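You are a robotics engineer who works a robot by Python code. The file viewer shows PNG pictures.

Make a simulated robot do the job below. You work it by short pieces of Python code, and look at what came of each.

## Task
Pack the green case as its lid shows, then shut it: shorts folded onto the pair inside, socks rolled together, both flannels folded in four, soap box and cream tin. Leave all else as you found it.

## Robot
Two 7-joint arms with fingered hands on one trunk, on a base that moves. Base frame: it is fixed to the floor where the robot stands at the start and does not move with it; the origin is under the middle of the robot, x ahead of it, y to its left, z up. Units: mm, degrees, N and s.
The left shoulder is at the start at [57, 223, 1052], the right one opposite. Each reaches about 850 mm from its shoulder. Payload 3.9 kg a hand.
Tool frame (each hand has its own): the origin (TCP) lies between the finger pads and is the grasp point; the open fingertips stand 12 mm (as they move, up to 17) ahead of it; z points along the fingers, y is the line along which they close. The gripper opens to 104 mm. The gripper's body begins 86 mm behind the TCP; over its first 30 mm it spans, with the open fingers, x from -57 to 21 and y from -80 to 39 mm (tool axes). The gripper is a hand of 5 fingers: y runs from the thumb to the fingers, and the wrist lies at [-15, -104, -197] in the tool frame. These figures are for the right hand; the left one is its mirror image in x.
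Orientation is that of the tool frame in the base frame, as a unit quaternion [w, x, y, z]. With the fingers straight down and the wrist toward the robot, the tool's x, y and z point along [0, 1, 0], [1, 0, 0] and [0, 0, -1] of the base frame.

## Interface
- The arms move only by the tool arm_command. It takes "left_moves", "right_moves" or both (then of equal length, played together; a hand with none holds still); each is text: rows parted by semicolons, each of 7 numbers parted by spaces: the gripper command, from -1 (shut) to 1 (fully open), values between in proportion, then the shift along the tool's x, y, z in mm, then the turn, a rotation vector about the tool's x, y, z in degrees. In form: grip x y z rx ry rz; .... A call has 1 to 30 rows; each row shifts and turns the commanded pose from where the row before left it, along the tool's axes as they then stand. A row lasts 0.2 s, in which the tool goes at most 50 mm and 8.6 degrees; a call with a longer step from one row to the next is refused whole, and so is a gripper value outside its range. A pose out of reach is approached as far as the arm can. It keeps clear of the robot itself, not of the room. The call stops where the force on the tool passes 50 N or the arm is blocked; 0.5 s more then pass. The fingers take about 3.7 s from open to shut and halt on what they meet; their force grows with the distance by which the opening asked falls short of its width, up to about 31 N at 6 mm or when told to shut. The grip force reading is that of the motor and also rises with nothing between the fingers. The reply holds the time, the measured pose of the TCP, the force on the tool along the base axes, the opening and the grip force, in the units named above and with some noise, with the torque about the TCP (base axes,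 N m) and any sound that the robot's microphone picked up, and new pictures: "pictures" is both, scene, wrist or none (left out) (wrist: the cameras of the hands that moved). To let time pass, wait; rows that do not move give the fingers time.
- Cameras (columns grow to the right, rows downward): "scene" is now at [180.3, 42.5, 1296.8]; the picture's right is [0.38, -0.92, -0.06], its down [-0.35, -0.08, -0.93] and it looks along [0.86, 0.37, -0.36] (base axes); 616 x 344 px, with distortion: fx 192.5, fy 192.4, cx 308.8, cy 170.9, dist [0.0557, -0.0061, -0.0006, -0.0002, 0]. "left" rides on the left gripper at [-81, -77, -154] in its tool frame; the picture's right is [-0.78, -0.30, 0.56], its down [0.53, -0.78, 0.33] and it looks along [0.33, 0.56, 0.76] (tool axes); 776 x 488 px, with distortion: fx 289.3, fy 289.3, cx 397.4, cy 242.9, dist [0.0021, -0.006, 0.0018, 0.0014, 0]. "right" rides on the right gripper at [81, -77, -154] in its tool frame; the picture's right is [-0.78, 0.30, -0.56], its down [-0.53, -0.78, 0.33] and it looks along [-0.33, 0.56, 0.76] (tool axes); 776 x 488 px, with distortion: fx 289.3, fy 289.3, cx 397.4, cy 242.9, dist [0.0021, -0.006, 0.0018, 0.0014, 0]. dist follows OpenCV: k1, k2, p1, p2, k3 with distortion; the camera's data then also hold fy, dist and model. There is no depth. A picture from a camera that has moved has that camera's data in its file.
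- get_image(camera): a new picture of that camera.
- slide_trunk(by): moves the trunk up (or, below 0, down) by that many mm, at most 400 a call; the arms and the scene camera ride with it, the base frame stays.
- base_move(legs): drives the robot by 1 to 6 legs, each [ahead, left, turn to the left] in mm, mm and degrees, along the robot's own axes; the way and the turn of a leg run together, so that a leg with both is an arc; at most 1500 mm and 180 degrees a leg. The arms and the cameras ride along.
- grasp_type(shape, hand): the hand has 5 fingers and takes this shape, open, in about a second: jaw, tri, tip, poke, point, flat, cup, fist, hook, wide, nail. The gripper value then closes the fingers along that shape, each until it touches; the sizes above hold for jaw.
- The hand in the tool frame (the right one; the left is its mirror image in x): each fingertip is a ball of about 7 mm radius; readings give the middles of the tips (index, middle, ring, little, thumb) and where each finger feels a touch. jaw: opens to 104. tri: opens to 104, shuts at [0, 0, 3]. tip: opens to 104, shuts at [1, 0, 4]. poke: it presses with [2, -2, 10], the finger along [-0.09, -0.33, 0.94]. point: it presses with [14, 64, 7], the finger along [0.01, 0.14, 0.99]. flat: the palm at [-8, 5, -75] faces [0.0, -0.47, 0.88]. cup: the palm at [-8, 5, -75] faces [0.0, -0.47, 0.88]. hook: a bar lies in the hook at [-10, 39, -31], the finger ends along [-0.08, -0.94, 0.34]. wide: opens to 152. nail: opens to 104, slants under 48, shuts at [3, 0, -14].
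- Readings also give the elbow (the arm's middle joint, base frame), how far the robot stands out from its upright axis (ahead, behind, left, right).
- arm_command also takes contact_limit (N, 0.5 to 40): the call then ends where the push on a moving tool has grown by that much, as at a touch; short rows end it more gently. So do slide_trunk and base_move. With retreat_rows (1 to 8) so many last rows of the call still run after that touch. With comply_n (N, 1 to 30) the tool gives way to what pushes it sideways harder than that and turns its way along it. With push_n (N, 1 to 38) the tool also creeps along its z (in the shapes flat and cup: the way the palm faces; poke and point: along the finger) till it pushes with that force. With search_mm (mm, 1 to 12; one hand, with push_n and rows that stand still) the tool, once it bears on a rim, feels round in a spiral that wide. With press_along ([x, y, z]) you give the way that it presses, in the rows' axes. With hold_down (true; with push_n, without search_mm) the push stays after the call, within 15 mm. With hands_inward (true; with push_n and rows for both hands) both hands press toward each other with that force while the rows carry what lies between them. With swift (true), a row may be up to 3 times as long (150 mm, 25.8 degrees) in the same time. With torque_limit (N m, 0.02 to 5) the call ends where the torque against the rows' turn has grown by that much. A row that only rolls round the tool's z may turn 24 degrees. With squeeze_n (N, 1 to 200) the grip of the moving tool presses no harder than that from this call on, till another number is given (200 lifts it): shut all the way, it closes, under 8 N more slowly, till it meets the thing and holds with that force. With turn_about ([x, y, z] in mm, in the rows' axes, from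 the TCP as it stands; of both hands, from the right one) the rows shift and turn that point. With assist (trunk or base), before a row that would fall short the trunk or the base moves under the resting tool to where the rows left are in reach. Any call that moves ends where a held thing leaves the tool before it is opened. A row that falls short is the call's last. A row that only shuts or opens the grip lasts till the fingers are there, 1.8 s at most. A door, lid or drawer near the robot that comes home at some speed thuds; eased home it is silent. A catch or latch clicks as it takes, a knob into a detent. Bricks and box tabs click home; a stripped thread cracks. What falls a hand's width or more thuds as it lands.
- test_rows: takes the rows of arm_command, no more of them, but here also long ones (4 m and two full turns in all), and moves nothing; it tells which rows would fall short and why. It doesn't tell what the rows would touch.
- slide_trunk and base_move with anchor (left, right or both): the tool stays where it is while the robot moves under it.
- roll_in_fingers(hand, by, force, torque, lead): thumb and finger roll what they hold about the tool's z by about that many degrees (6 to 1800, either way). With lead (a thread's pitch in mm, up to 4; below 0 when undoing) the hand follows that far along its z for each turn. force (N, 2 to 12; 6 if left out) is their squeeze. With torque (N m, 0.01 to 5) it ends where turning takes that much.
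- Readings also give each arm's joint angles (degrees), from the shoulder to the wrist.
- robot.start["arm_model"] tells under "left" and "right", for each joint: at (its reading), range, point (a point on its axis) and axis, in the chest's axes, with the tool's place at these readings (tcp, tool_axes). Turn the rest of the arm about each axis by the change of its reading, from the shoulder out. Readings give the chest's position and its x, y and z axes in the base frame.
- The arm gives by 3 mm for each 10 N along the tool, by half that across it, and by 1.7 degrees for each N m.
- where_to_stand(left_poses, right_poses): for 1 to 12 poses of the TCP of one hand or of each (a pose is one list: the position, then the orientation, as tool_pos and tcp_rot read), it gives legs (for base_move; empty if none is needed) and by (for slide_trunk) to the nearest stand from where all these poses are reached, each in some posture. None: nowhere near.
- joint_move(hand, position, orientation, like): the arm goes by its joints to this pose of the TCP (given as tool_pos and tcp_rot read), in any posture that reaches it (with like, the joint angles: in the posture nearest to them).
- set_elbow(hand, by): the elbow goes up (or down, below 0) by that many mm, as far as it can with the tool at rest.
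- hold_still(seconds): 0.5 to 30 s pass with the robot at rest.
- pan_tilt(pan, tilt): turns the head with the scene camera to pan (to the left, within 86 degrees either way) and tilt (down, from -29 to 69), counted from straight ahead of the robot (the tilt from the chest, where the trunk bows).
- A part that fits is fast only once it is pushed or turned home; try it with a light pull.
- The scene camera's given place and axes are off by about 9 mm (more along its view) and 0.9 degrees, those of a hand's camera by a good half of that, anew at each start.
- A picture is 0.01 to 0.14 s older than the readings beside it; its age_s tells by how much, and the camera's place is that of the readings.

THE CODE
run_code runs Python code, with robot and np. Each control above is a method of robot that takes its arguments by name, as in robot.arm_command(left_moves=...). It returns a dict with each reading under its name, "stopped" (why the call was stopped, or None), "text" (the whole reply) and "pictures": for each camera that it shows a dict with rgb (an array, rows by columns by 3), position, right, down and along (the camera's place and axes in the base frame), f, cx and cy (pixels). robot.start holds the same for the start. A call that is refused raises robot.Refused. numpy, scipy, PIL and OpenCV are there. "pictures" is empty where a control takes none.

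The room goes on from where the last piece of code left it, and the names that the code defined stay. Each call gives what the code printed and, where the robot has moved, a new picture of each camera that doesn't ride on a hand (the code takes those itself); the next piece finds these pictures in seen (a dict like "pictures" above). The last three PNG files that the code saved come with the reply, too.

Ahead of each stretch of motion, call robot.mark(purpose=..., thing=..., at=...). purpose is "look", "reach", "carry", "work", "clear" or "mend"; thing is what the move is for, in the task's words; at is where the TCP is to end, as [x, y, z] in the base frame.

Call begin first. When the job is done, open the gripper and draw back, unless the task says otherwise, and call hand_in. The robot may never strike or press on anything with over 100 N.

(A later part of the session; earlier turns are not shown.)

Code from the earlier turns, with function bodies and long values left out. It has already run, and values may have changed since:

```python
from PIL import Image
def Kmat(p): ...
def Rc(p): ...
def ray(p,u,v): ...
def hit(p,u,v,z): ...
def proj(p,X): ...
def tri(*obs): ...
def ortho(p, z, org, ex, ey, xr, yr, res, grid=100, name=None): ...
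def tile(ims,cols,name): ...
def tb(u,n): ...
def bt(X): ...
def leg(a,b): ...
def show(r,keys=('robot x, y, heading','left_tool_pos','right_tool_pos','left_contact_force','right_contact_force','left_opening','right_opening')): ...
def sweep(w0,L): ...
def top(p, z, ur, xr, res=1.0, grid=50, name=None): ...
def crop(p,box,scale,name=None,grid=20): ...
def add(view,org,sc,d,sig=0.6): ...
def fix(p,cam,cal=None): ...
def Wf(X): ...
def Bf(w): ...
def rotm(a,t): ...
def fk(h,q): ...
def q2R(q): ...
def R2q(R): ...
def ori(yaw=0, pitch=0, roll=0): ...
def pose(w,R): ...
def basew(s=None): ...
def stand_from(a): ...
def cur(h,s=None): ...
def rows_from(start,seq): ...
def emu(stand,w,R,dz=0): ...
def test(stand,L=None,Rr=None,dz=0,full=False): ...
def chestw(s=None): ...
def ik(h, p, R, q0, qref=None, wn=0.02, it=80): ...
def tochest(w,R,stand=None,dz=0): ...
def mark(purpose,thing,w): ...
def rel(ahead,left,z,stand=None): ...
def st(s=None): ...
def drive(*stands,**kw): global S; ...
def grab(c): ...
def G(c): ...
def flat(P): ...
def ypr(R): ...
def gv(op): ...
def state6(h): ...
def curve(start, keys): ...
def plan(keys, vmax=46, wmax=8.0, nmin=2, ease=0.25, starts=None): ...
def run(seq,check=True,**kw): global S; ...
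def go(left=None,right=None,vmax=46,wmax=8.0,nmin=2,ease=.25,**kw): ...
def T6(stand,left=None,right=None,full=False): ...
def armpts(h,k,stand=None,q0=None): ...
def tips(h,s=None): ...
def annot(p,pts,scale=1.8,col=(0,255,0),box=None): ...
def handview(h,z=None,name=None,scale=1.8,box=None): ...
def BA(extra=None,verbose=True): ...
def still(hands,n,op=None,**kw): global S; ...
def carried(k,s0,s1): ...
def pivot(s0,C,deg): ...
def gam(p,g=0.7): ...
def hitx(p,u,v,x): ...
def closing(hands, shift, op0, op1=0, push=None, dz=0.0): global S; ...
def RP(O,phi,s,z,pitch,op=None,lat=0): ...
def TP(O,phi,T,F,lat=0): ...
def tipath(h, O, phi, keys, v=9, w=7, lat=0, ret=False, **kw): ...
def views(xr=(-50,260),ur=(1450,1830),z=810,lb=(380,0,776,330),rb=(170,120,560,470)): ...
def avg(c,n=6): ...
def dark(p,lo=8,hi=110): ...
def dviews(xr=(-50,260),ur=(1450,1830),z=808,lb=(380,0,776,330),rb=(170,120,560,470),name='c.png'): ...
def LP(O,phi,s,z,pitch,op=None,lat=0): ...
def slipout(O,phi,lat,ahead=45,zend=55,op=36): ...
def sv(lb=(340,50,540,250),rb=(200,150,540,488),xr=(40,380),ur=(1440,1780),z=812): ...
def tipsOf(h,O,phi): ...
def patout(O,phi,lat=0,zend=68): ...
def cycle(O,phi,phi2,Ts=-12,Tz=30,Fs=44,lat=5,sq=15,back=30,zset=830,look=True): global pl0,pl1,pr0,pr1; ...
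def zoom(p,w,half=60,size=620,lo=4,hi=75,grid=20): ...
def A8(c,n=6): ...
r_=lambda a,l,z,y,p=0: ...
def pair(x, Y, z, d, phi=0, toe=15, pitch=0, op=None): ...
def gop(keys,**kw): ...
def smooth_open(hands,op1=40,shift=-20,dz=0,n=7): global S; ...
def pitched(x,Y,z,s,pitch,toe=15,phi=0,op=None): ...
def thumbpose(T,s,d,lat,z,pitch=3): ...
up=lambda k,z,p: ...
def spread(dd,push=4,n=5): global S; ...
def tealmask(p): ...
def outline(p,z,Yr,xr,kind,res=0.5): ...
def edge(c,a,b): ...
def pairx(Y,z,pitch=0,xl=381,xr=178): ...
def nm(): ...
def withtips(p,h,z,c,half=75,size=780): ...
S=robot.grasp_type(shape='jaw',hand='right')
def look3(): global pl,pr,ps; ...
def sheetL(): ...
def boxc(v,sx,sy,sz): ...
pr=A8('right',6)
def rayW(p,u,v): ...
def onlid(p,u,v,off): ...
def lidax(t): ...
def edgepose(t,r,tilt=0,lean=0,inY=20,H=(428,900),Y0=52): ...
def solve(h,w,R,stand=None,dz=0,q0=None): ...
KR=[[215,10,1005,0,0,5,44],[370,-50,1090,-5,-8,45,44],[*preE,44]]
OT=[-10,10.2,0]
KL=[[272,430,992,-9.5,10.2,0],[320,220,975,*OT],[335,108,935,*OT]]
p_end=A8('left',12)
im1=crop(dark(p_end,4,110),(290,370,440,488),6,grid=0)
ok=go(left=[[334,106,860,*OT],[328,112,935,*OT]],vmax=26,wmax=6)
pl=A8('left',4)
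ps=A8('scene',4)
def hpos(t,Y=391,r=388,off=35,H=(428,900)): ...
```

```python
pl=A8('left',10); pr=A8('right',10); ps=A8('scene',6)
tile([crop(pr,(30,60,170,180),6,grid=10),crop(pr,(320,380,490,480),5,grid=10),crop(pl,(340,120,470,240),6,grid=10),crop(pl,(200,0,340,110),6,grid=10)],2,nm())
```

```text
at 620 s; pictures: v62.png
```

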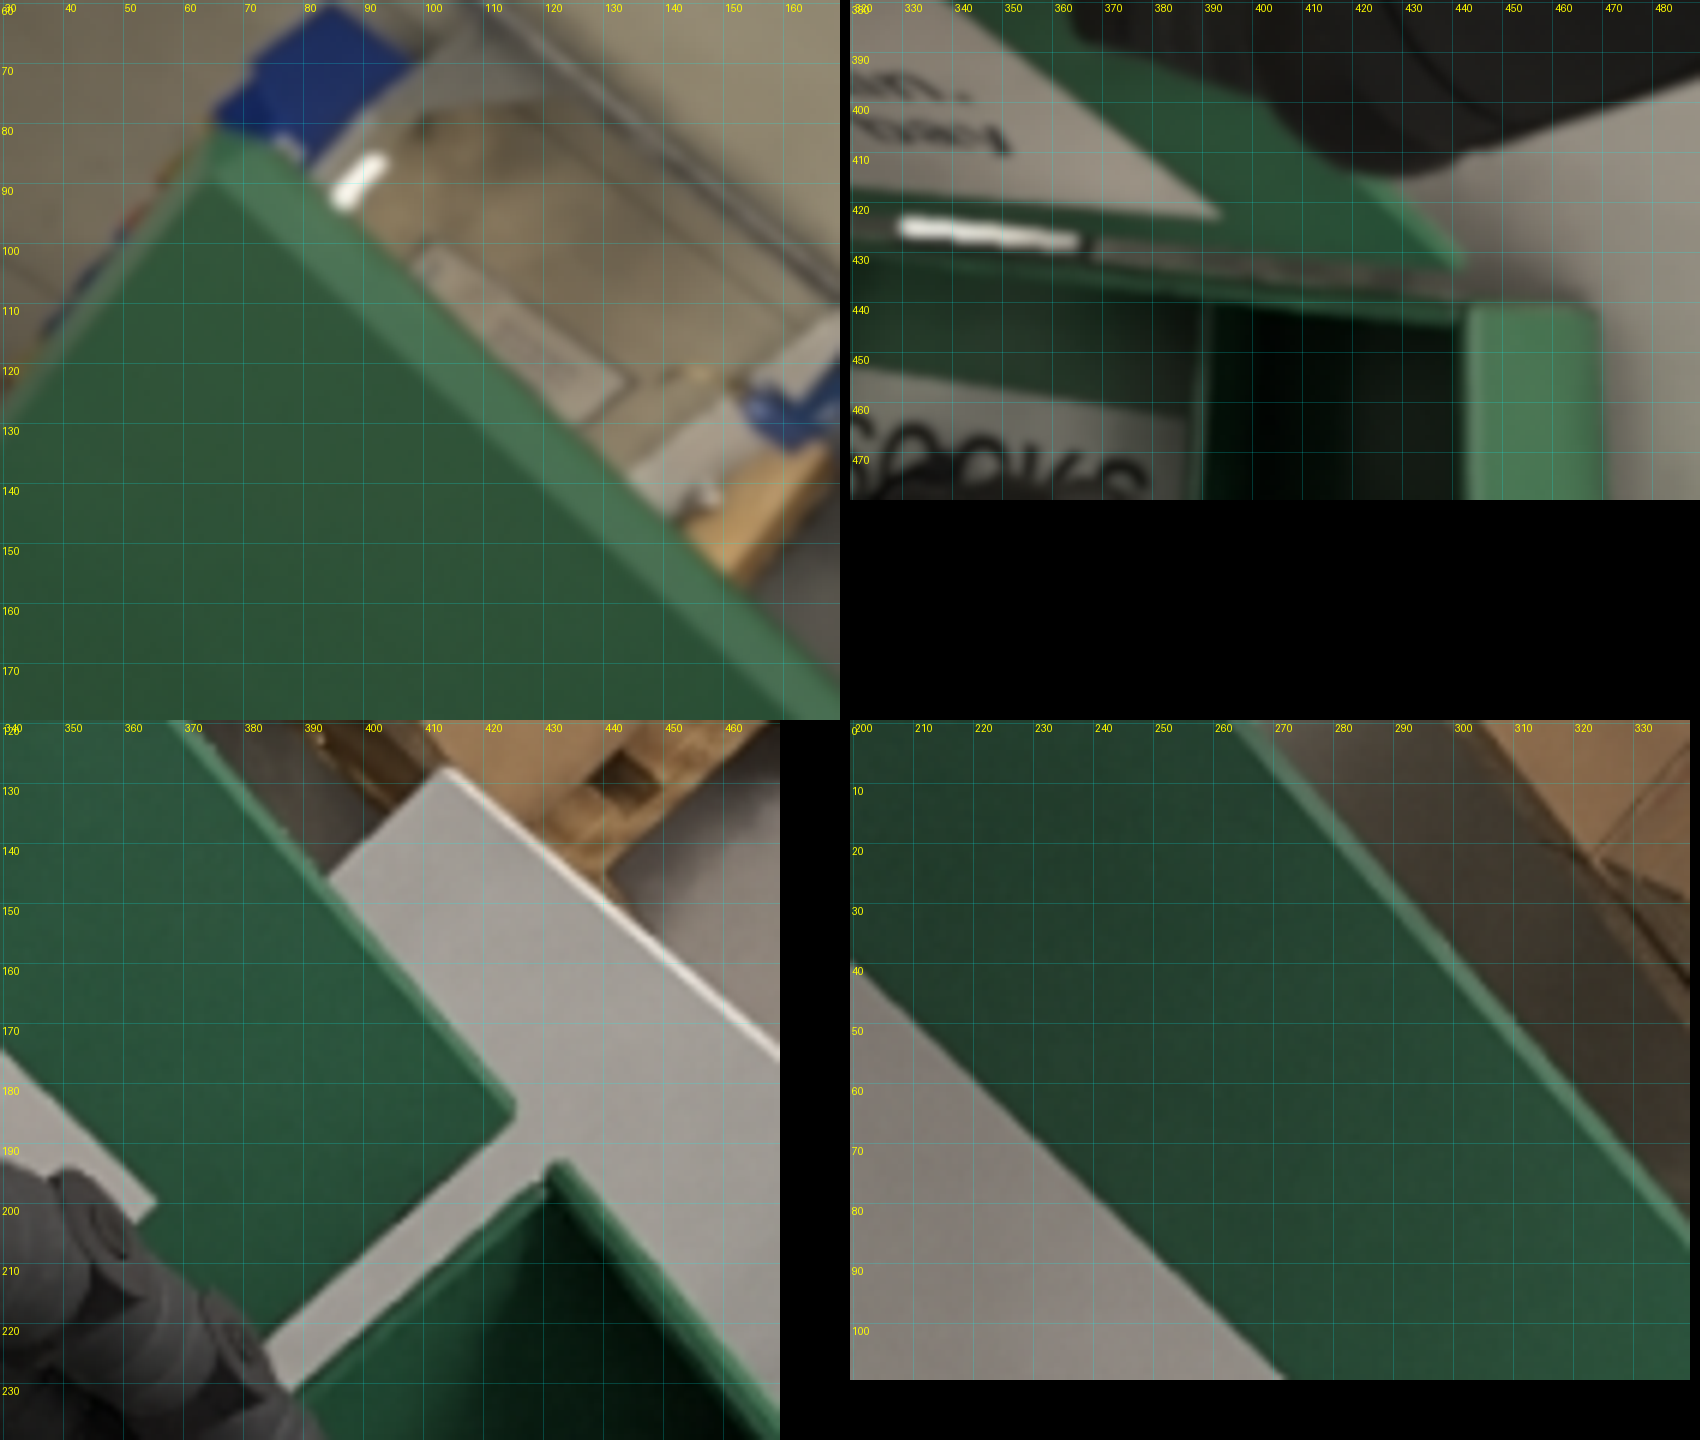

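```python
def onY(p,u,v,Y):
    o,d=rayW(p,u,v); return (o+d*(Y-o[1])/d[1]).round(1)
for n,o in dict(lidcorner=((pl,425,186),(pr,441.5,433.5)),casecorner=((pl,432.5,193),(pr,443.5,440.5)),labelcorner=((pl,365.5,200),(pr,394,423))).items():
    X,e=tri(*o); print(n,Wf(X).round(1),e.round(1))
for Y in (50,52,54):
    print(Y,'top inner',onY(pr,64,88,Y),'top outer',onY(pr,72,81.5,Y),'mid in',onY(pr,163,179,Y),'mid out',onY(pr,169,175,Y),'bot',onY(pr,441.5,433.5,Y))
print('hinge',onY(pr,365,428,160),onY(pr,330,425,220))
```

```text
lidcorner [429.6  52.2 905.4] [0.2 0.2]
casecorner [422.8  51.7 899.1] [0.3 0.3]
labelcorner [435.8 100.3 934. ] [0. 0.]
50 top inner [ 525.6   50.  1299.3] top outer [ 530.1   50.  1299.3] mid in [ 515.6   50.  1257.6] mid out [ 519.1   50.  1256.6] bot [429.5  50.  910.4]
52 top inner [ 526.9   52.  1299.5] top outer [ 531.5   52.  1299.5] mid in [ 516.8   52.  1257.2] mid out [ 520.3   52.  1256.2] bot [429.6  52.  905.3]
54 top inner [ 528.3   54.  1299.6] top outer [ 532.9   54.  1299.7] mid in [ 518.    54.  1256.8] mid out [ 521.6   54.  1255.8] bot [429.6  54.  900.1]
hinge [428.5 160.  904.8] [428.4 220.  904.9]
at 620 s; pictures: none, as the robot has not moved
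```

```python
HH=(428.5,901)
def ep(t,inY=23): 
    w,R=edgepose(t,250,12,25,inY=inY,H=HH); return w+lidax(t)[1]*1.0,R
w,R=ep(104.1); gE=[*w,*ypr(R)]; print(np.round(gE,1))
KL=[[290,260,990,-10,8,-3,48],[195,540,1025,-6,0,-12,48],[105,810,1080,0,-12,-24,48]]
s0=state6('right')
KR=[list(s0+(np.array(gE)-s0)*f)+[44] for f in (0.25,0.6,1.0)]
print(T6(None,KL,KR,True))
mark('reach','lid of the green case',w)
ok=go(left=KL,right=KR,vmax=44,wmax=7); st(); print(tips('right').round())
look3()
tile([Image.fromarray(dark(pl,4,220)['rgb']),Image.fromarray(dark(pr,4,220)['rgb']),crop(dark(ps,4,200),(100,100,400,260),4,grid=0)],2,nm())
```

```text
[ 490.4   75.  1143.2  -11.    -8.8   62.8]
every row is in reach
t 625.1 stopped: None base [-252.3  218.5   -0.2] chest [-272.8  220.6 1189.3] trunk [-304.0, 88.0]
  left [ 109.   810.5 1081.8] ypr [ -0.3 -12.1 -23.8] F [1.9 0.9 0.4] open 47.5 gf 0.1 q [68, 90, -50, 68, 112, -88, -10] elb [-218.  769. 1196.]
  right [ 490.6   75.  1143.3] ypr [-11.   -8.7  62.8] F [ 0.8 -0.2  1.9] open 43.2 gf 0.1 q [83, 22, -45, 40, 88, -55, 40] elb [  74. -114. 1155.]
  + left joints allow a turn about the tool's z of : [50.0, -80.0]
  + right joints allow a turn about the tool's z of : [30.0, -40.0]
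  + stops so far : 1
[[ 520.   75. 1142.]
 [ 517.   68. 1127.]
 [ 513.   58. 1116.]
 [ 511.   40. 1106.]
 [ 462.   83. 1146.]]
at 625 s; pictures: scene
```

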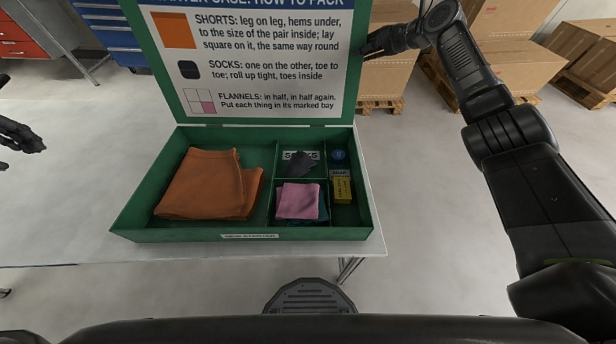

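```python
ps=A8('scene',10)
tile([Image.fromarray(dark(pl,4,220)['rgb']),Image.fromarray(dark(pr,4,220)['rgb']),top(dark(ps,4,170),835,(30,760),(0,450),0.8,0)],2,nm())
```

```text
at 625 s; pictures: v64.png
```

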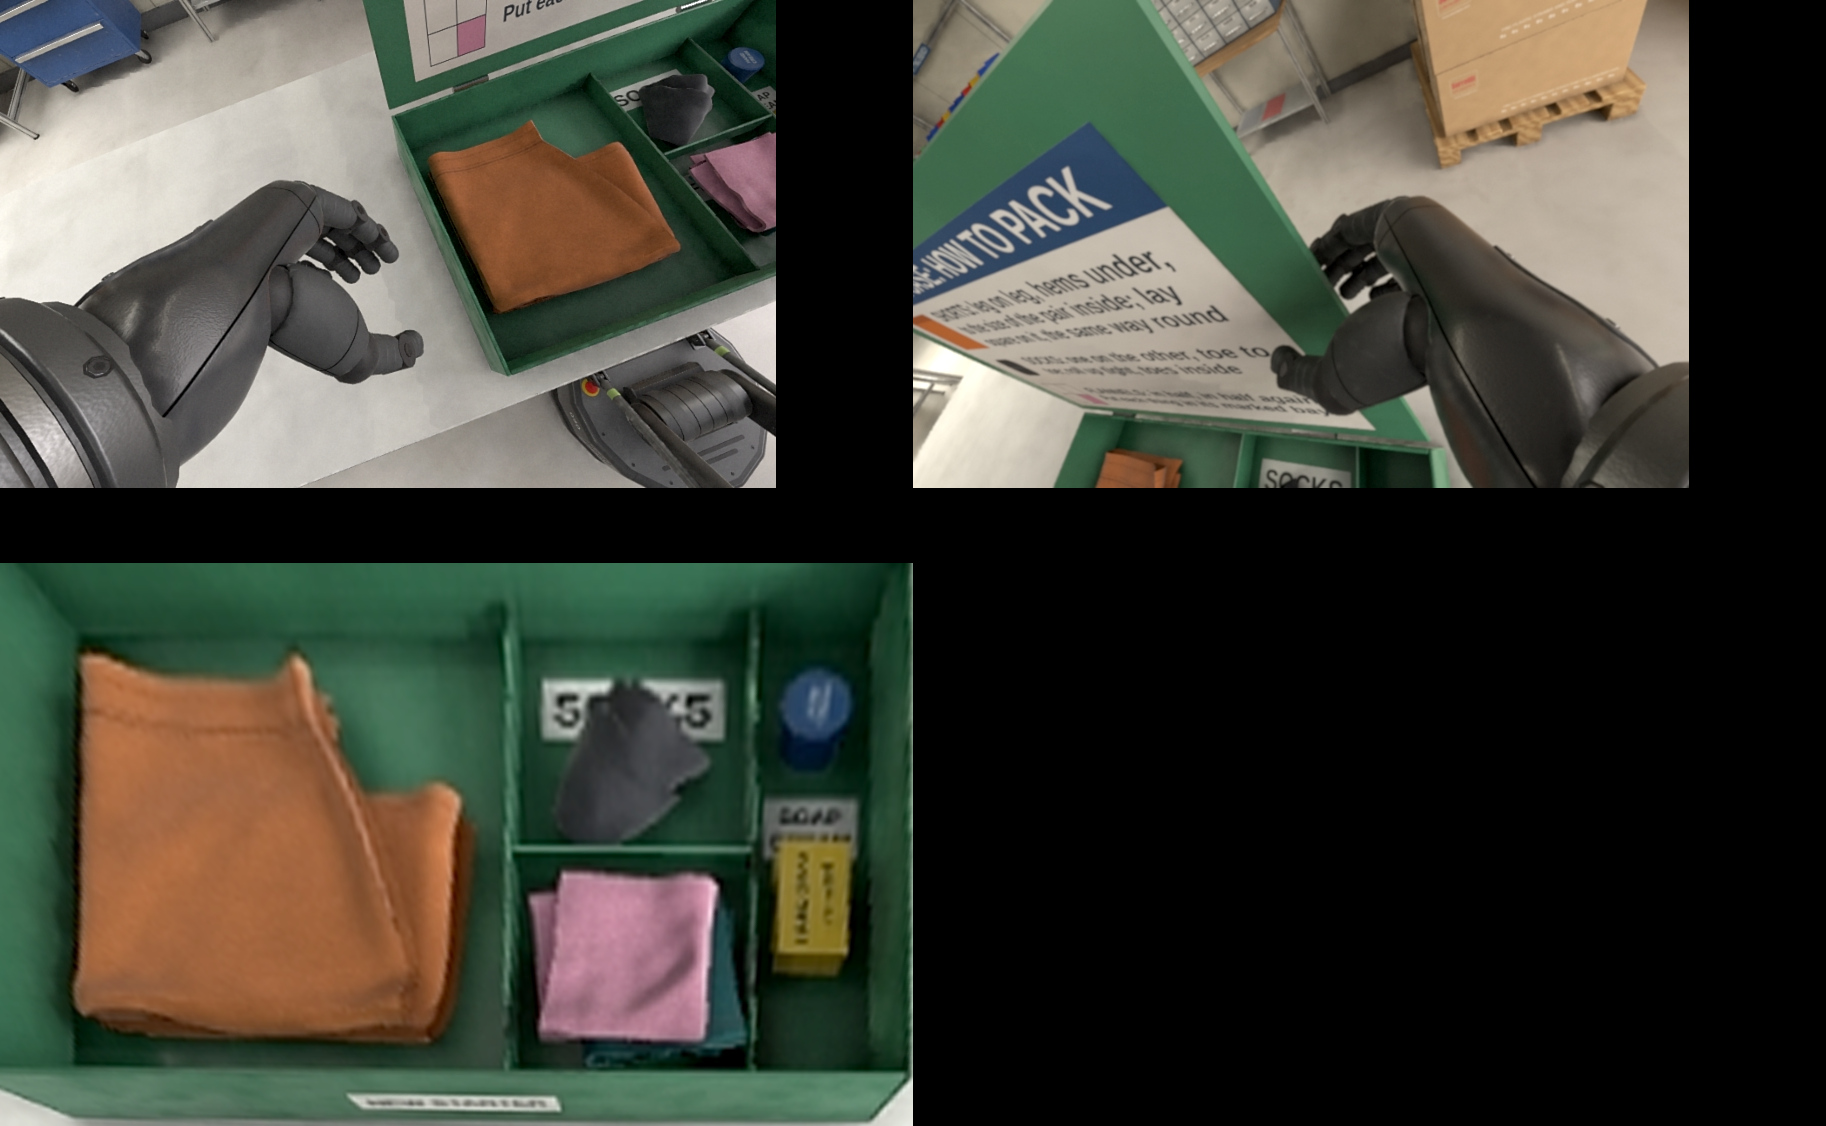

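```python
mark('work','lid of the green case',ep(22)[0])
still(['right'],2,op=0,squeeze_n=10); st()
def arc(ts): return {'right':[(*ep(t),-1.0) for t in ts]}
if not S['stopped']:
    ok=run(arc([103.3,102,100.5,99,97.5,96]),contact_limit=7); st(); print(S['right_torque'] if 'right_torque' in S else [k for k in S if 'torq' in k], S.get('sound'))
```

```text
t 627.5 stopped: None base [-252.3  218.5   -0.2] chest [-272.6  220.5 1189.3] trunk [-304.0, 88.0]
  left [ 109.1  810.6 1081.3] ypr [ -0.3 -12.1 -23.8] F [2.2 0.9 0.4] open 47.5 gf 0.2 q [68, 90, -50, 68, 112, -88, -10] elb [-218.  769. 1196.]
  right [ 490.4   74.9 1143.3] ypr [-10.8  -8.5  62.7] F [ 1.9 -1.1  1.8] open 0.0 gf 9.8 q [83, 22, -45, 40, 88, -56, 40] elb [  74. -114. 1155.]
  + left_mean force : [-1.4, -1.61, 0.35]
  + right_mean force : [-1.63, -0.25, 1.9]
  + right_touch : [[6.6, -0.9, 4.3], [-11.3, 0.5, 1.6], [-27.4, -0.1, -0.2], [-42.2, 2.0, -9.3], [0.0, -5.8, 3.9]]
  + right joints allow a turn about the tool's z of : [30.0, -40.0]
  + stops so far : 1
t 629.5 stopped: None base [-252.3  218.5   -0.2] chest [-272.8  220.1 1190.3] trunk [-304.0, 88.0]
  left [ 109.3  810.3 1081.6] ypr [ -0.3 -12.1 -23.8] F [2.  1.  0.4] open 47.5 gf 0.1 q [68, 90, -50, 68, 112, -88, -10] elb [-218.  769. 1197.]
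  right [ 455.7   74.9 1149.8] ypr [-11.1  -1.3  64.2] F [ 2.7 -1.6  1.5] open 0.0 gf 9.8 q [75, 32, -46, 62, 85, -48, 49] elb [  44. -164. 1120.]
  + right_touch : [[7.2, 0.5, -13.1], [-10.8, -1.3, 1.2], [-27.0, -0.1, 0.1], [-41.6, 2.1, -10.5], [-0.4, -7.1, 3.5]]
  + right joints allow a turn about the tool's z of : [60.0, -60.0]
  + stops so far : 1
['left_wrist_torque', 'right_wrist_torque'] None
at 629 s; pictures: scene
```

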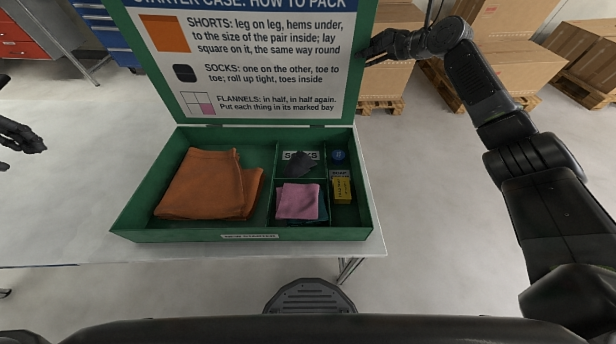

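```python
ts=[95,93,90,86,82,78,74,70,66,62,58,55,53,52]
print(robot.test_rows(right_moves=rows_from(cur('right'),arc(ts+[46,40,34,28,22])['right']))['text'][:300])
ok=run(arc(ts)); st(); print(S['right_wrist_torque'])
look3()
tile([Image.fromarray(dark(pl,4,220)['rgb']),Image.fromarray(dark(pr,4,220)['rgb'])],2,nm())
```

```text
every row is in reach
right fingertips at the last pose, as now bent (base frame): [[940.0, 503.0, 1000.0], [923.0, 503.0, 996.0], [908.0, 505.0, 990.0], [892.0, 518.0, 984.0], [939.0, 503.0, 984.0]]
t 633.2 stopped: None base [-252.3  218.5   -0.2] chest [-275.1  220.5 1188.8] trunk [-304.0, 88.0]
  left [ 107.6  810.8 1082.3] ypr [ -0.3 -12.  -23.8] F [2.1 0.7 0.7] open 47.5 gf 0.1 q [68, 90, -50, 68, 111, -88, -10] elb [-217.  769. 1195.]
  right [ 274.4   75.4 1098.6] ypr [-14.5  42.1  74.7] F [-2.4  1.7  0.3] open 0.0 gf 10.5 q [31, 53, -36, 110, 56, 5, 52] elb [-120. -259. 1015.]
  + right_touch : [[6.6, -2.1, 2.7], [-11.3, -1.0, 1.3], [-28.2, -0.9, -1.1], [-42.1, 0.6, -9.7], [0.9, -7.4, 3.6]]
  + right joints allow a turn about the tool's z of : [160.0, -310.0]
  + stops so far : 1
[0.36, 0.05, 0.1]
at 633 s; pictures: scene, v65.png
```

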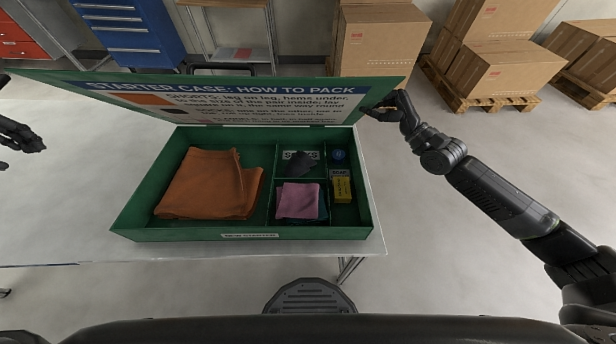

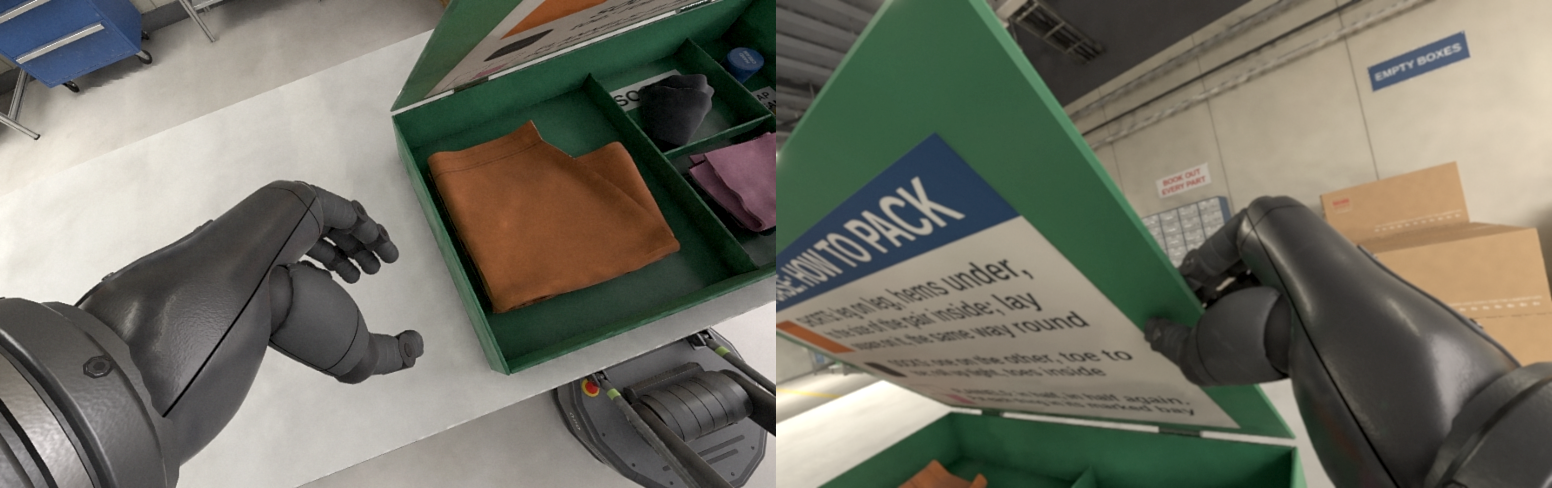

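```python
ok=run(arc([51,49,46,42,38,34,30,27,25,24])); st(); print(S['right_wrist_torque'])
pl=A8('left',8); ps=A8('scene',8); pr=A8('right',3)
tile([Image.fromarray(dark(pl,4,200)['rgb']),Image.fromarray(dark(pr,4,220)['rgb']),zoom(ps,hpos(24),50,776,4,150,10),zoom(pl,hpos(24),70,776,4,150,10)],2,nm())
```

```text
t 635.7 stopped: None base [-252.3  218.5   -0.2] chest [-275.1  221.  1188.8] trunk [-304.0, 88.0]
  left [ 107.5  810.9 1082.3] ypr [ -0.3 -12.  -23.8] F [2.  0.7 0.6] open 47.5 gf 0.1 q [68, 90, -50, 68, 111, -88, -10] elb [-217.  769. 1195.]
  right [ 200.5   75.8 1003.4] ypr [-30.9  68.7  93.5] F [-2.6  4.  -0.1] open 0.0 gf 10.4 q [17, 49, -43, 98, 33, 49, 43] elb [-160. -242.  974.]
  + right_touch : [[7.0, -1.6, 2.8], [-11.5, -1.3, 2.1], [-27.9, 0.1, -1.6], [-41.3, 1.4, -10.7], [0.8, -7.4, 3.7]]
  + right joints allow a turn about the tool's z of : [50.0, -360.0]
  + stops so far : 1
[0.2, 0.07, 0.06]
at 636 s; pictures: scene, v66.png
```

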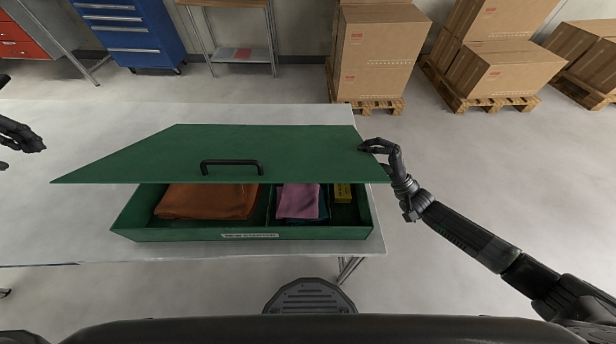

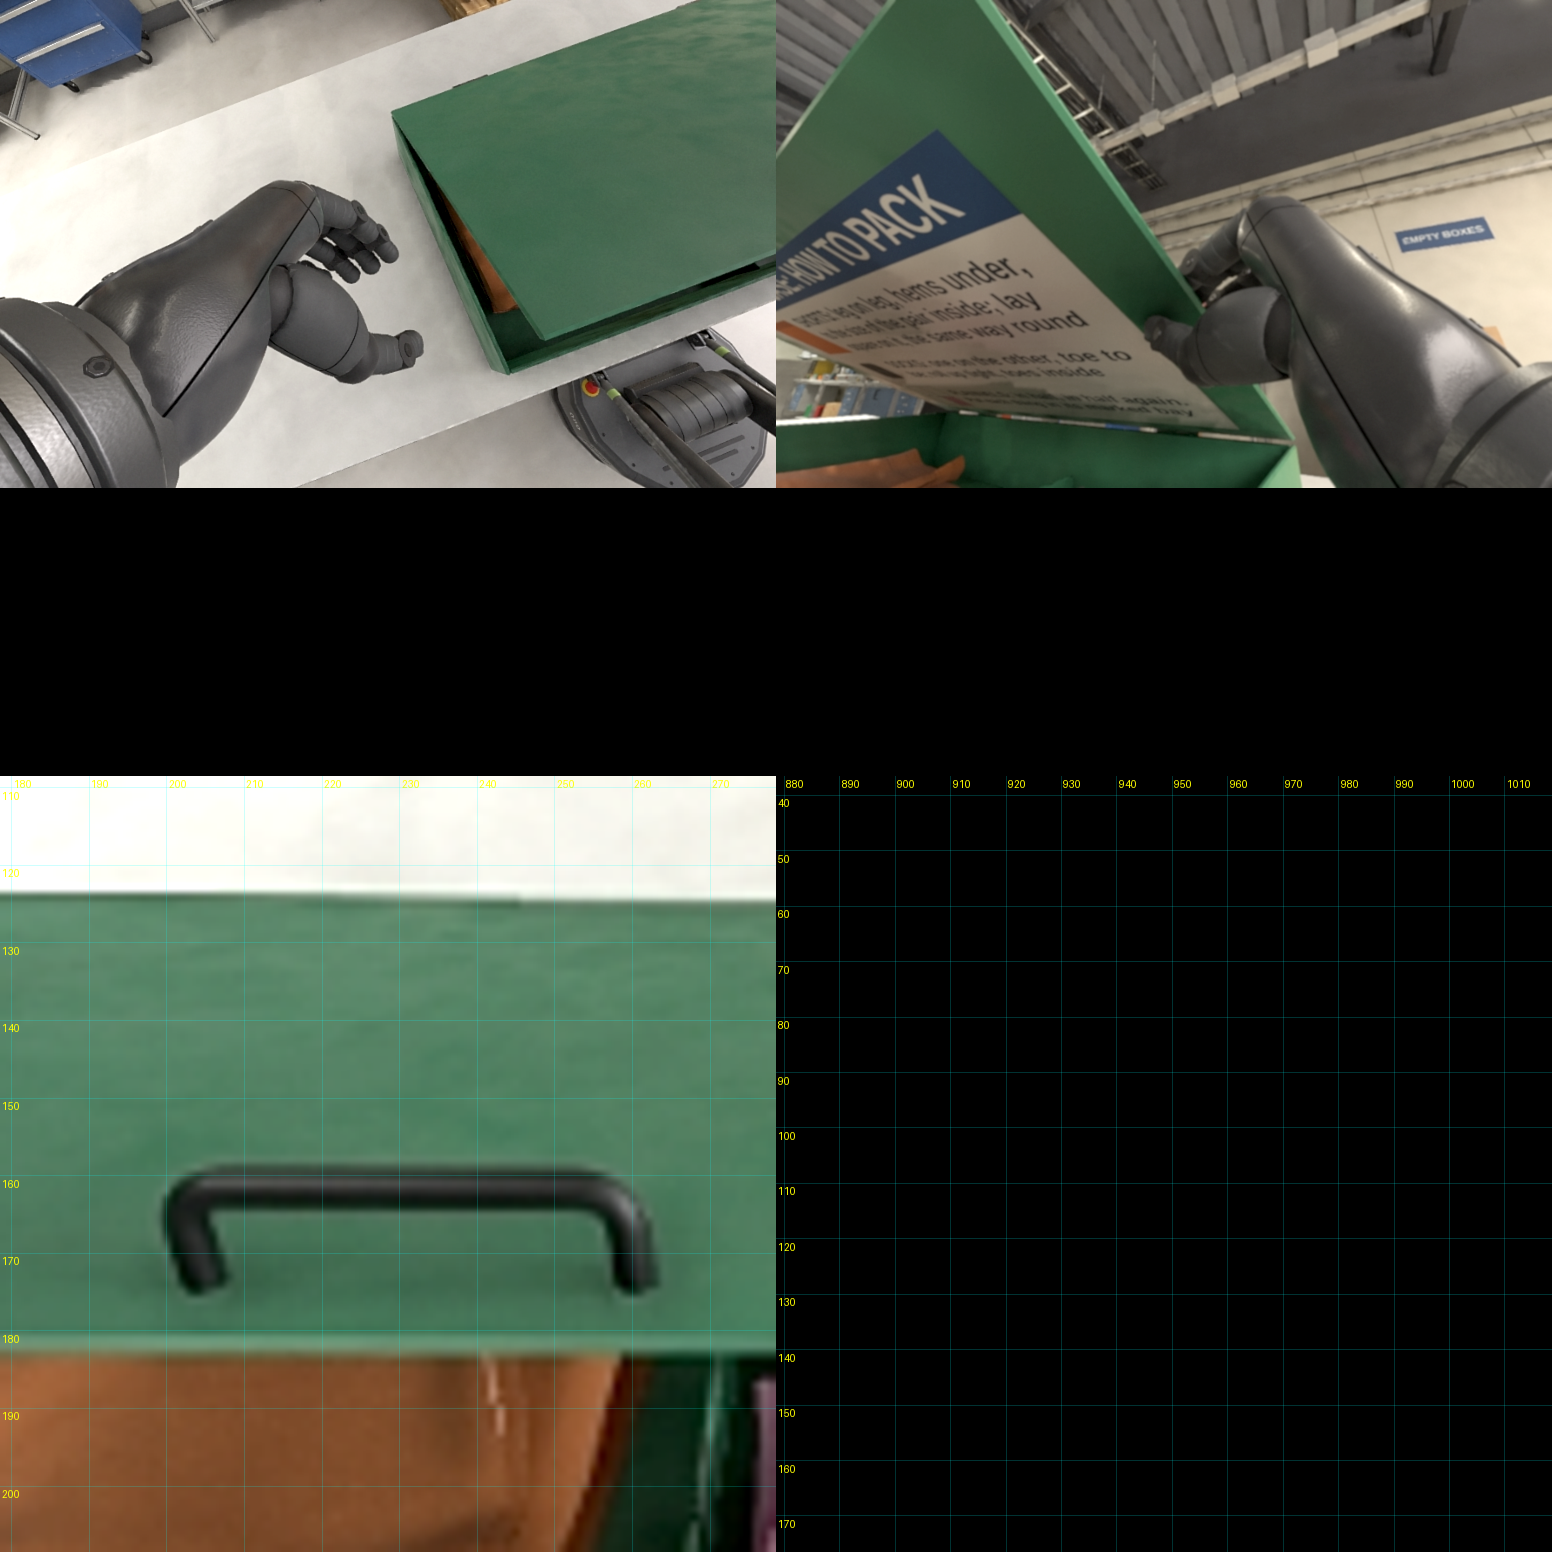

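```python
e24,n24=lidax(24); C=np.array([HH[0],0,HH[1]])
def onl(p,u,v,off,t=24):
    e,n=lidax(t); o,d=rayW(p,u,v); s=(off-(o-C)@n)/(d@n); X=o+s*d; return np.round([(X-C)@e,X[1]],1)
print('feet',onl(ps,204.7,173,3),onl(ps,260.3,173,3),'edge',onl(ps,230,180.7,3),onl(ps,50.5,182,3),onl(ps,391.5,180.5,3))
for off in (30,34,38,42,46): print(off,onl(ps,231,161.5,off))
X,e=tri((pl,541,337),(ps,50,182.3)); X=Wf(X); print(X.round(1),e, np.degrees(np.arctan2(X[2]-HH[1],HH[0]-X[0])),np.hypot(X[2]-HH[1],HH[0]-X[0]))
print('dia',5.5/192.5*np.linalg.norm(Wf(np.array(ps['position']))-hpos(24)))
```

```text
feet [390.4 446.9] [391.  329.7] edge [422.3 383.1] [423.5 707.2] [423.3  59.1]
30 [389.9 387.1]
34 [398.1 383.5]
38 [406.4 379.9]
42 [414.7 376.3]
46 [423.  372.8]
[  53.1  731.  1060.3] [0.2 0.2] 22.987095383069697 407.82341813253845
dia 12.5030971428319
at 636 s; pictures: none, as the robot has not moved
```

```python
OH=[0,-33,-18]; zH=ori(*OH)[:,2]
h0=hpos(23,391,380,33,HH); pre=h0-zH*55
KL=[[122,660,1122,0,-22,-22,42],[*pre,*OH,42]]
print(pre.round(),T6(None,KL+[[*h0,*OH],[*hpos(12,391,380,33,HH),*OH],[*hpos(0,391,380,33,HH),*OH]],None,True))
mark('reach','handle of the lid',h0)
ok=go(left=KL,vmax=42,wmax=7); st(); print(tips('left').round())
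pl=A8('left',8); ps=A8('scene',8)
tile([Image.fromarray(dark(pl,4,200)['rgb']),zoom(ps,h0,50,776,4,150,10),zoom(pl,h0,130,900,4,150,20)],2,nm())
```

```text
[ 120.  408. 1124.] every row is in reach
t 639.3 stopped: None base [-252.3  218.5   -0.2] chest [-274.5  219.5 1189.8] trunk [-304.0, 88.0]
  left [ 122.1  407.5 1123.6] ypr [  0.1 -33.2 -18.2] F [3.1 0.4 0.9] open 41.6 gf 0.0 q [87, 53, -56, 109, 101, -104, 69] elb [ -23.  693. 1184.]
  right [ 200.9   75.5 1002.8] ypr [-30.8  68.6  93.6] F [-3.9  4.5 -0.4] open 0.0 gf 10.1 q [17, 48, -44, 98, 33, 49, 43] elb [-159. -241.  974.]
  + right_touch : [[6.1, -2.2, 3.9], [-10.0, -1.3, 1.2], [-26.8, 0.3, -1.2], [-40.8, 1.5, -9.2], [1.4, -6.9, 3.6]]
  + left joints allow a turn about the tool's z of : [140.0, -110.0]
  + stops so far : 1
[[ 144.  400. 1106.]
 [ 141.  417. 1102.]
 [ 141.  433. 1100.]
 [ 146.  452. 1105.]
 [  97.  407. 1136.]]
at 639 s; pictures: scene, v67.png
```

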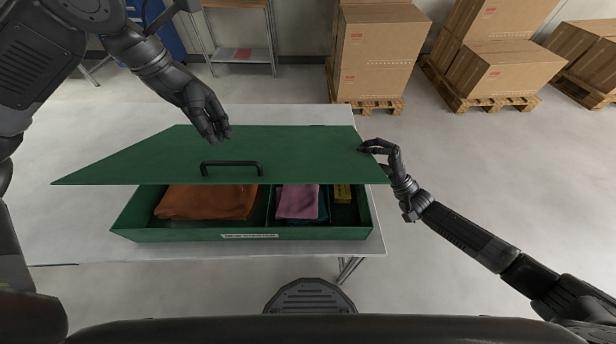

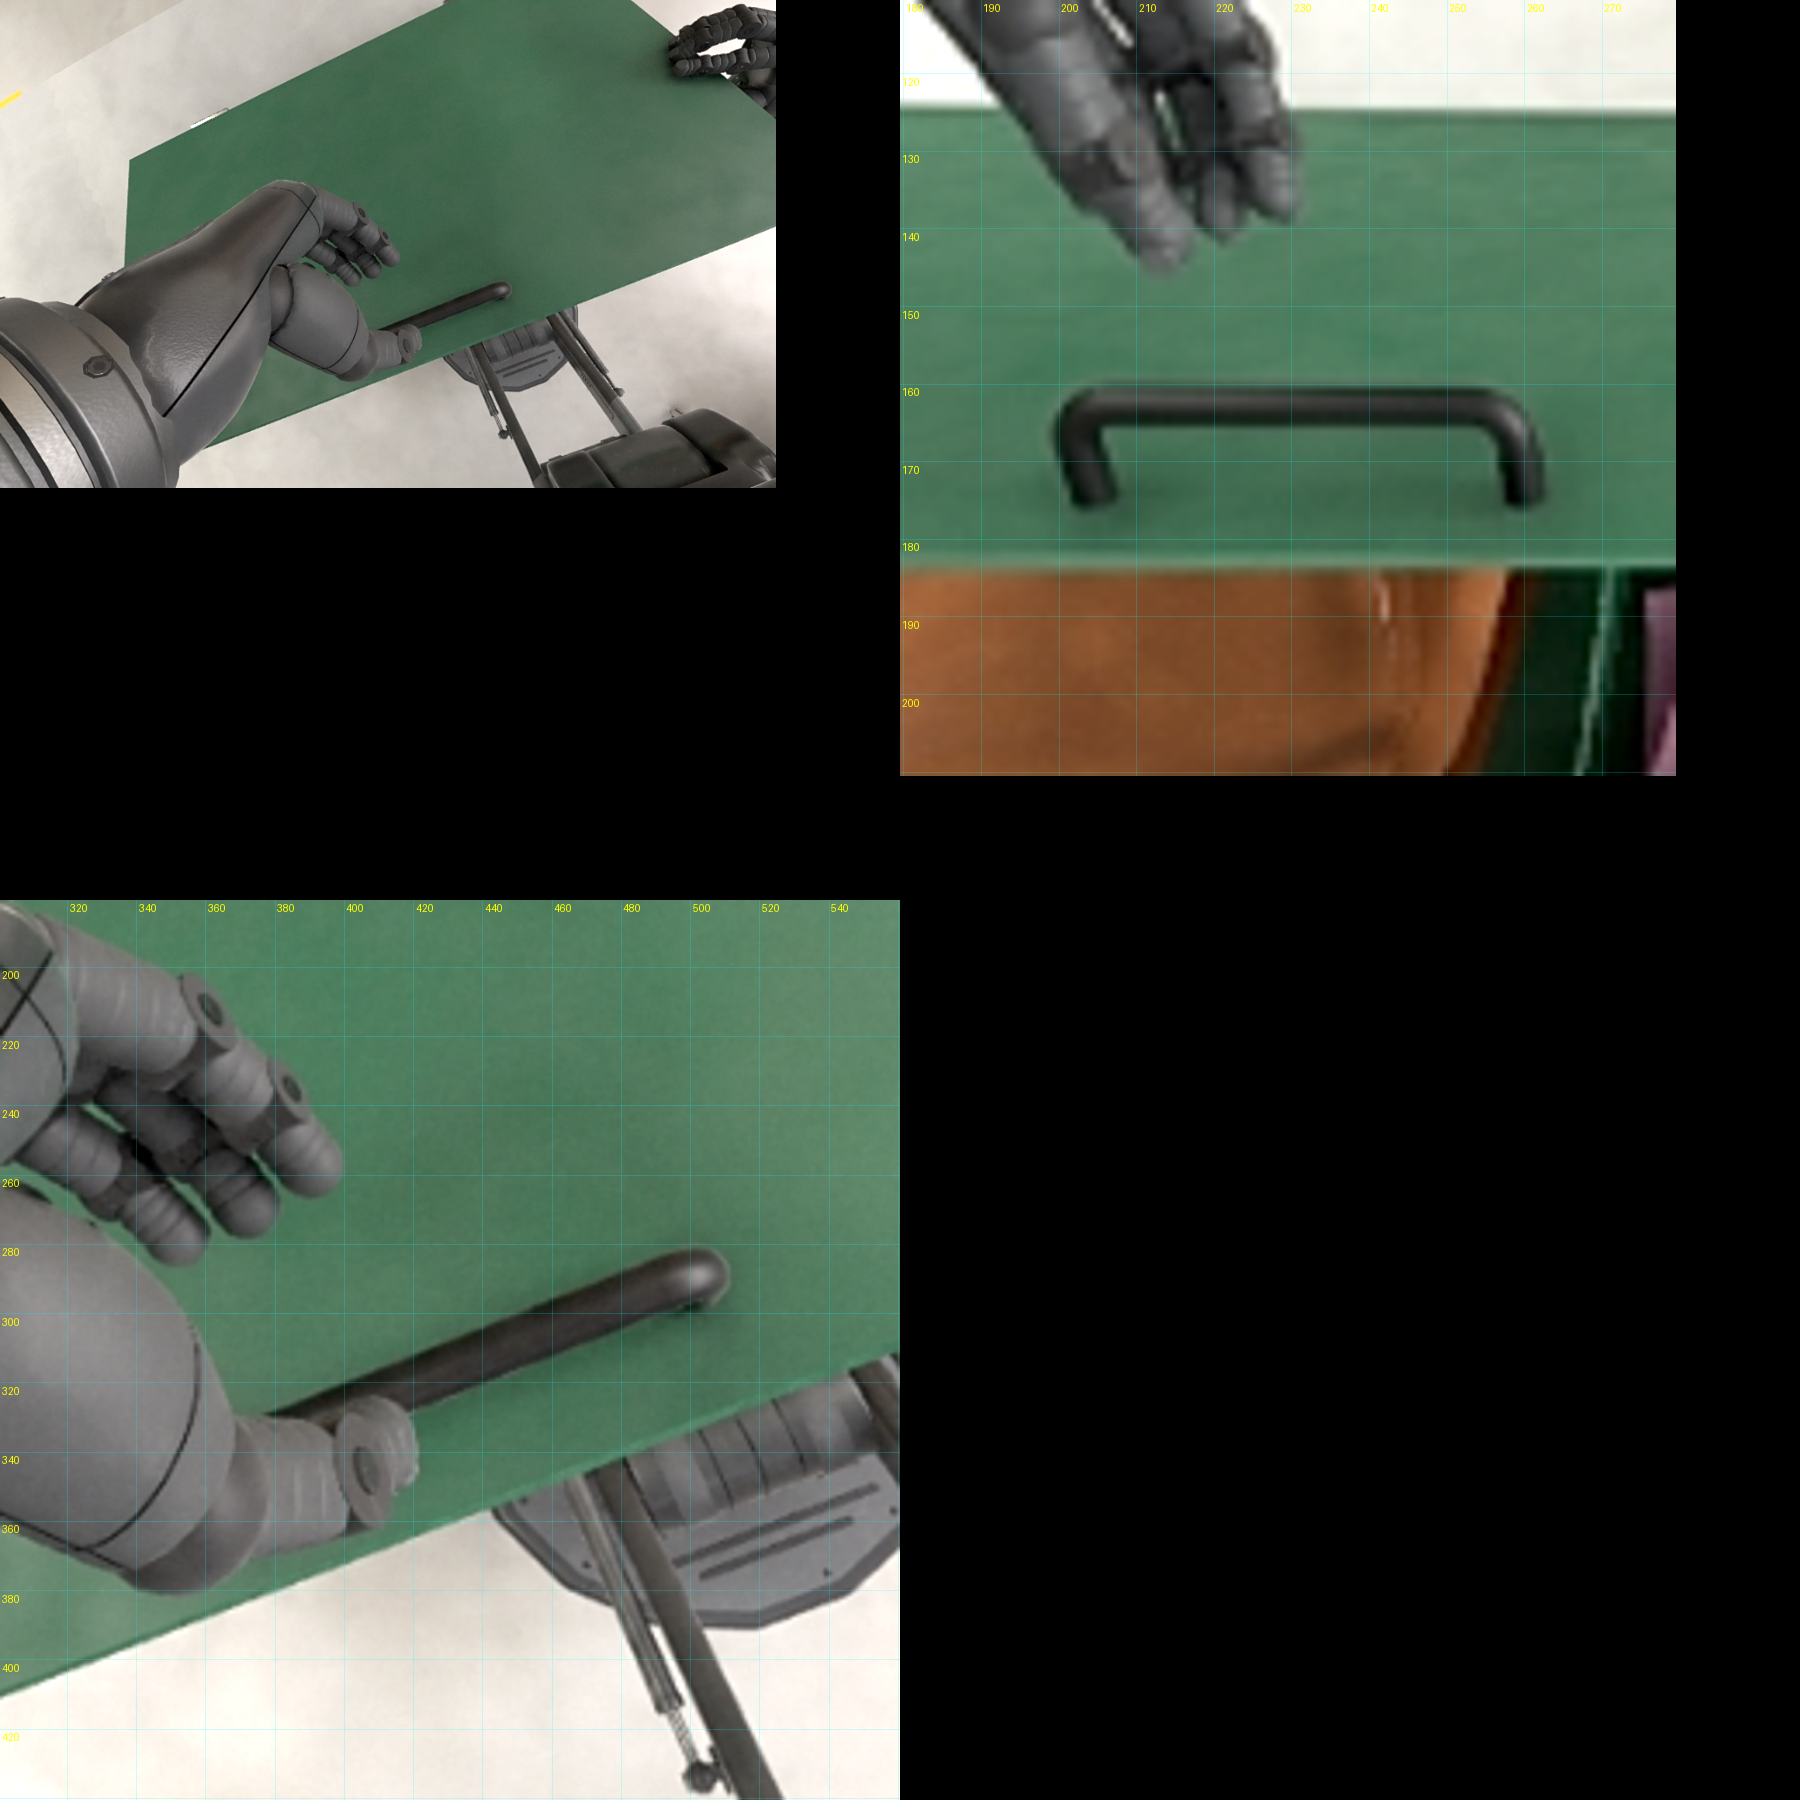

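```python
def xz(a,b):
    (o1,d1),(o2,d2)=rayW(*a),rayW(*b); s=np.linalg.solve(np.column_stack([d1[[0,2]],-d2[[0,2]]]),(o2-o1)[[0,2]]); return (o1+s[0]*d1).round(1),(o2+s[1]*d2).round(1)
bar=xz((pl,450,311),(ps,240,162.7)); edge=xz((pl,500,332),(ps,245,182.5)); print(bar,edge)
E=edge[0]-C; tt=np.degrees(np.arctan2(E[2],-E[0])); print('angle',tt,'r',np.hypot(E[0],E[2]))
e,n=lidax(tt-0.15); print('bar r,off',(bar[0]-C)@e,(bar[0]-C)@n)
o,d=rayW(pl,511,288); print('right end',o+d*(bar[0][2]-o[2])/d[2])
print('thumb check',Wf(tri((pl,412,338),(ps,213.5,141.5))[0]).round(1),tips('left')[4].round(1))
```

```text
(array([  87.3,  377.6, 1081.6]), array([  87.3,  369.5, 1081.6])) (array([  50.1,  346.6, 1061.8]), array([  50.1,  357. , 1061.8]))
angle 23.022926946994488 r 411.1486349241597
bar r,off 384.56832779560193 33.77871010702492
right end [  86.1  328.2 1081.6]
thumb check [  95.5  405.2 1135.1] [  97.4  406.6 1136.4]
at 639 s; pictures: none, as the robot has not moved
```

```python
OH=[0,-31,-12]; zH=ori(*OH)[:,2]
hb=lambda t:hpos(t,386,383.5,34.5,HH)
gH=hb(22.9)+zH*3; print(gH.round(1))
OE=[0,-29,-12]
print(T6(None,[[*gH,*OH],[*(hb(12)+zH*3),*OH],[*(hb(-1)+zH*3),*OE]],None,True))
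ok=go(left=[[*(gH-zH*25),*OH,36],[*gH,*OH,36]],vmax=14,wmax=5,contact_limit=3); st(); print(tips('left').round())
if ok:
    still(['left'],2,op=0,squeeze_n=15); st()
pl=A8('left',4); ps=A8('scene',4)
tile([zoom(ps,gH,40,700,4,150,0),zoom(pl,gH,110,700,4,150,0)],2,nm())
```

```text
[  87.1  385.4 1079.5]
every row is in reach
t 642.4 stopped: None base [-252.3  218.5   -0.2] chest [-274.6  219.3 1189.9] trunk [-304.0, 88.0]
  left [  87.4  386.1 1079.4] ypr [ -0.2 -30.9 -12.1] F [ 3.  -0.   0.6] open 36.7 gf 0.1 q [87, 54, -63, 121, 98, -100, 74] elb [ -26.  694. 1182.]
  right [ 201.    75.4 1002.6] ypr [-30.8  68.6  93.6] F [-3.6  4.3 -0.7] open 0.0 gf 9.7 q [17, 48, -44, 98, 33, 49, 43] elb [-159. -241.  974.]
  + right_touch : [[5.9, -1.6, 2.8], [-10.9, -0.8, 1.7], [-26.3, -1.2, -0.5], [-40.4, 1.0, -8.9], [1.2, -6.5, 3.8]]
  + left joints allow a turn about the tool's z of : [160.0, -140.0]
  + stops so far : 1
[[ 108.  379. 1064.]
 [ 106.  396. 1061.]
 [ 107.  413. 1061.]
 [ 113.  431. 1068.]
 [  63.  385. 1091.]]
t 645.0 stopped: None base [-252.3  218.5   -0.2] chest [-274.   219.6 1189.9] trunk [-304.0, 88.0]
  left [  88.   385.9 1078.7] ypr [ -0.5 -30.9 -12.4] F [ 5.4 -0.1  0.6] open 5.7 gf 15.0 q [87, 54, -63, 121, 98, -100, 74] elb [ -26.  694. 1182.]
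  right [ 201.1   75.3 1002.7] ypr [-30.8  68.6  93.6] F [-3.6  4.4  0.9] open 0.0 gf 9.6 q [17, 49, -43, 98, 33, 49, 43] elb [-159. -241.  974.]
  + left_mean force : [-3.59, -1.83, 0.6]
  + left_touch : [[-4.9, 4.9, 2.6], [10.1, 3.8, 0.0], [26.8, 4.3, -2.5], [43.2, 4.9, -12.1], [-0.8, -5.6, 1.3]]
  + right_mean force : [5.35, -2.2, -0.15]
  + right_touch : [[6.4, -2.1, 2.7], [-11.2, -0.8, 1.8], [-27.2, 0.0, -1.6], [-41.3, 1.8, -8.6], [1.3, -8.0, 3.5]]
  + left joints allow a turn about the tool's z of : [160.0, -140.0]
  + stops so far : 1
at 645 s; pictures: scene, v68.png
```

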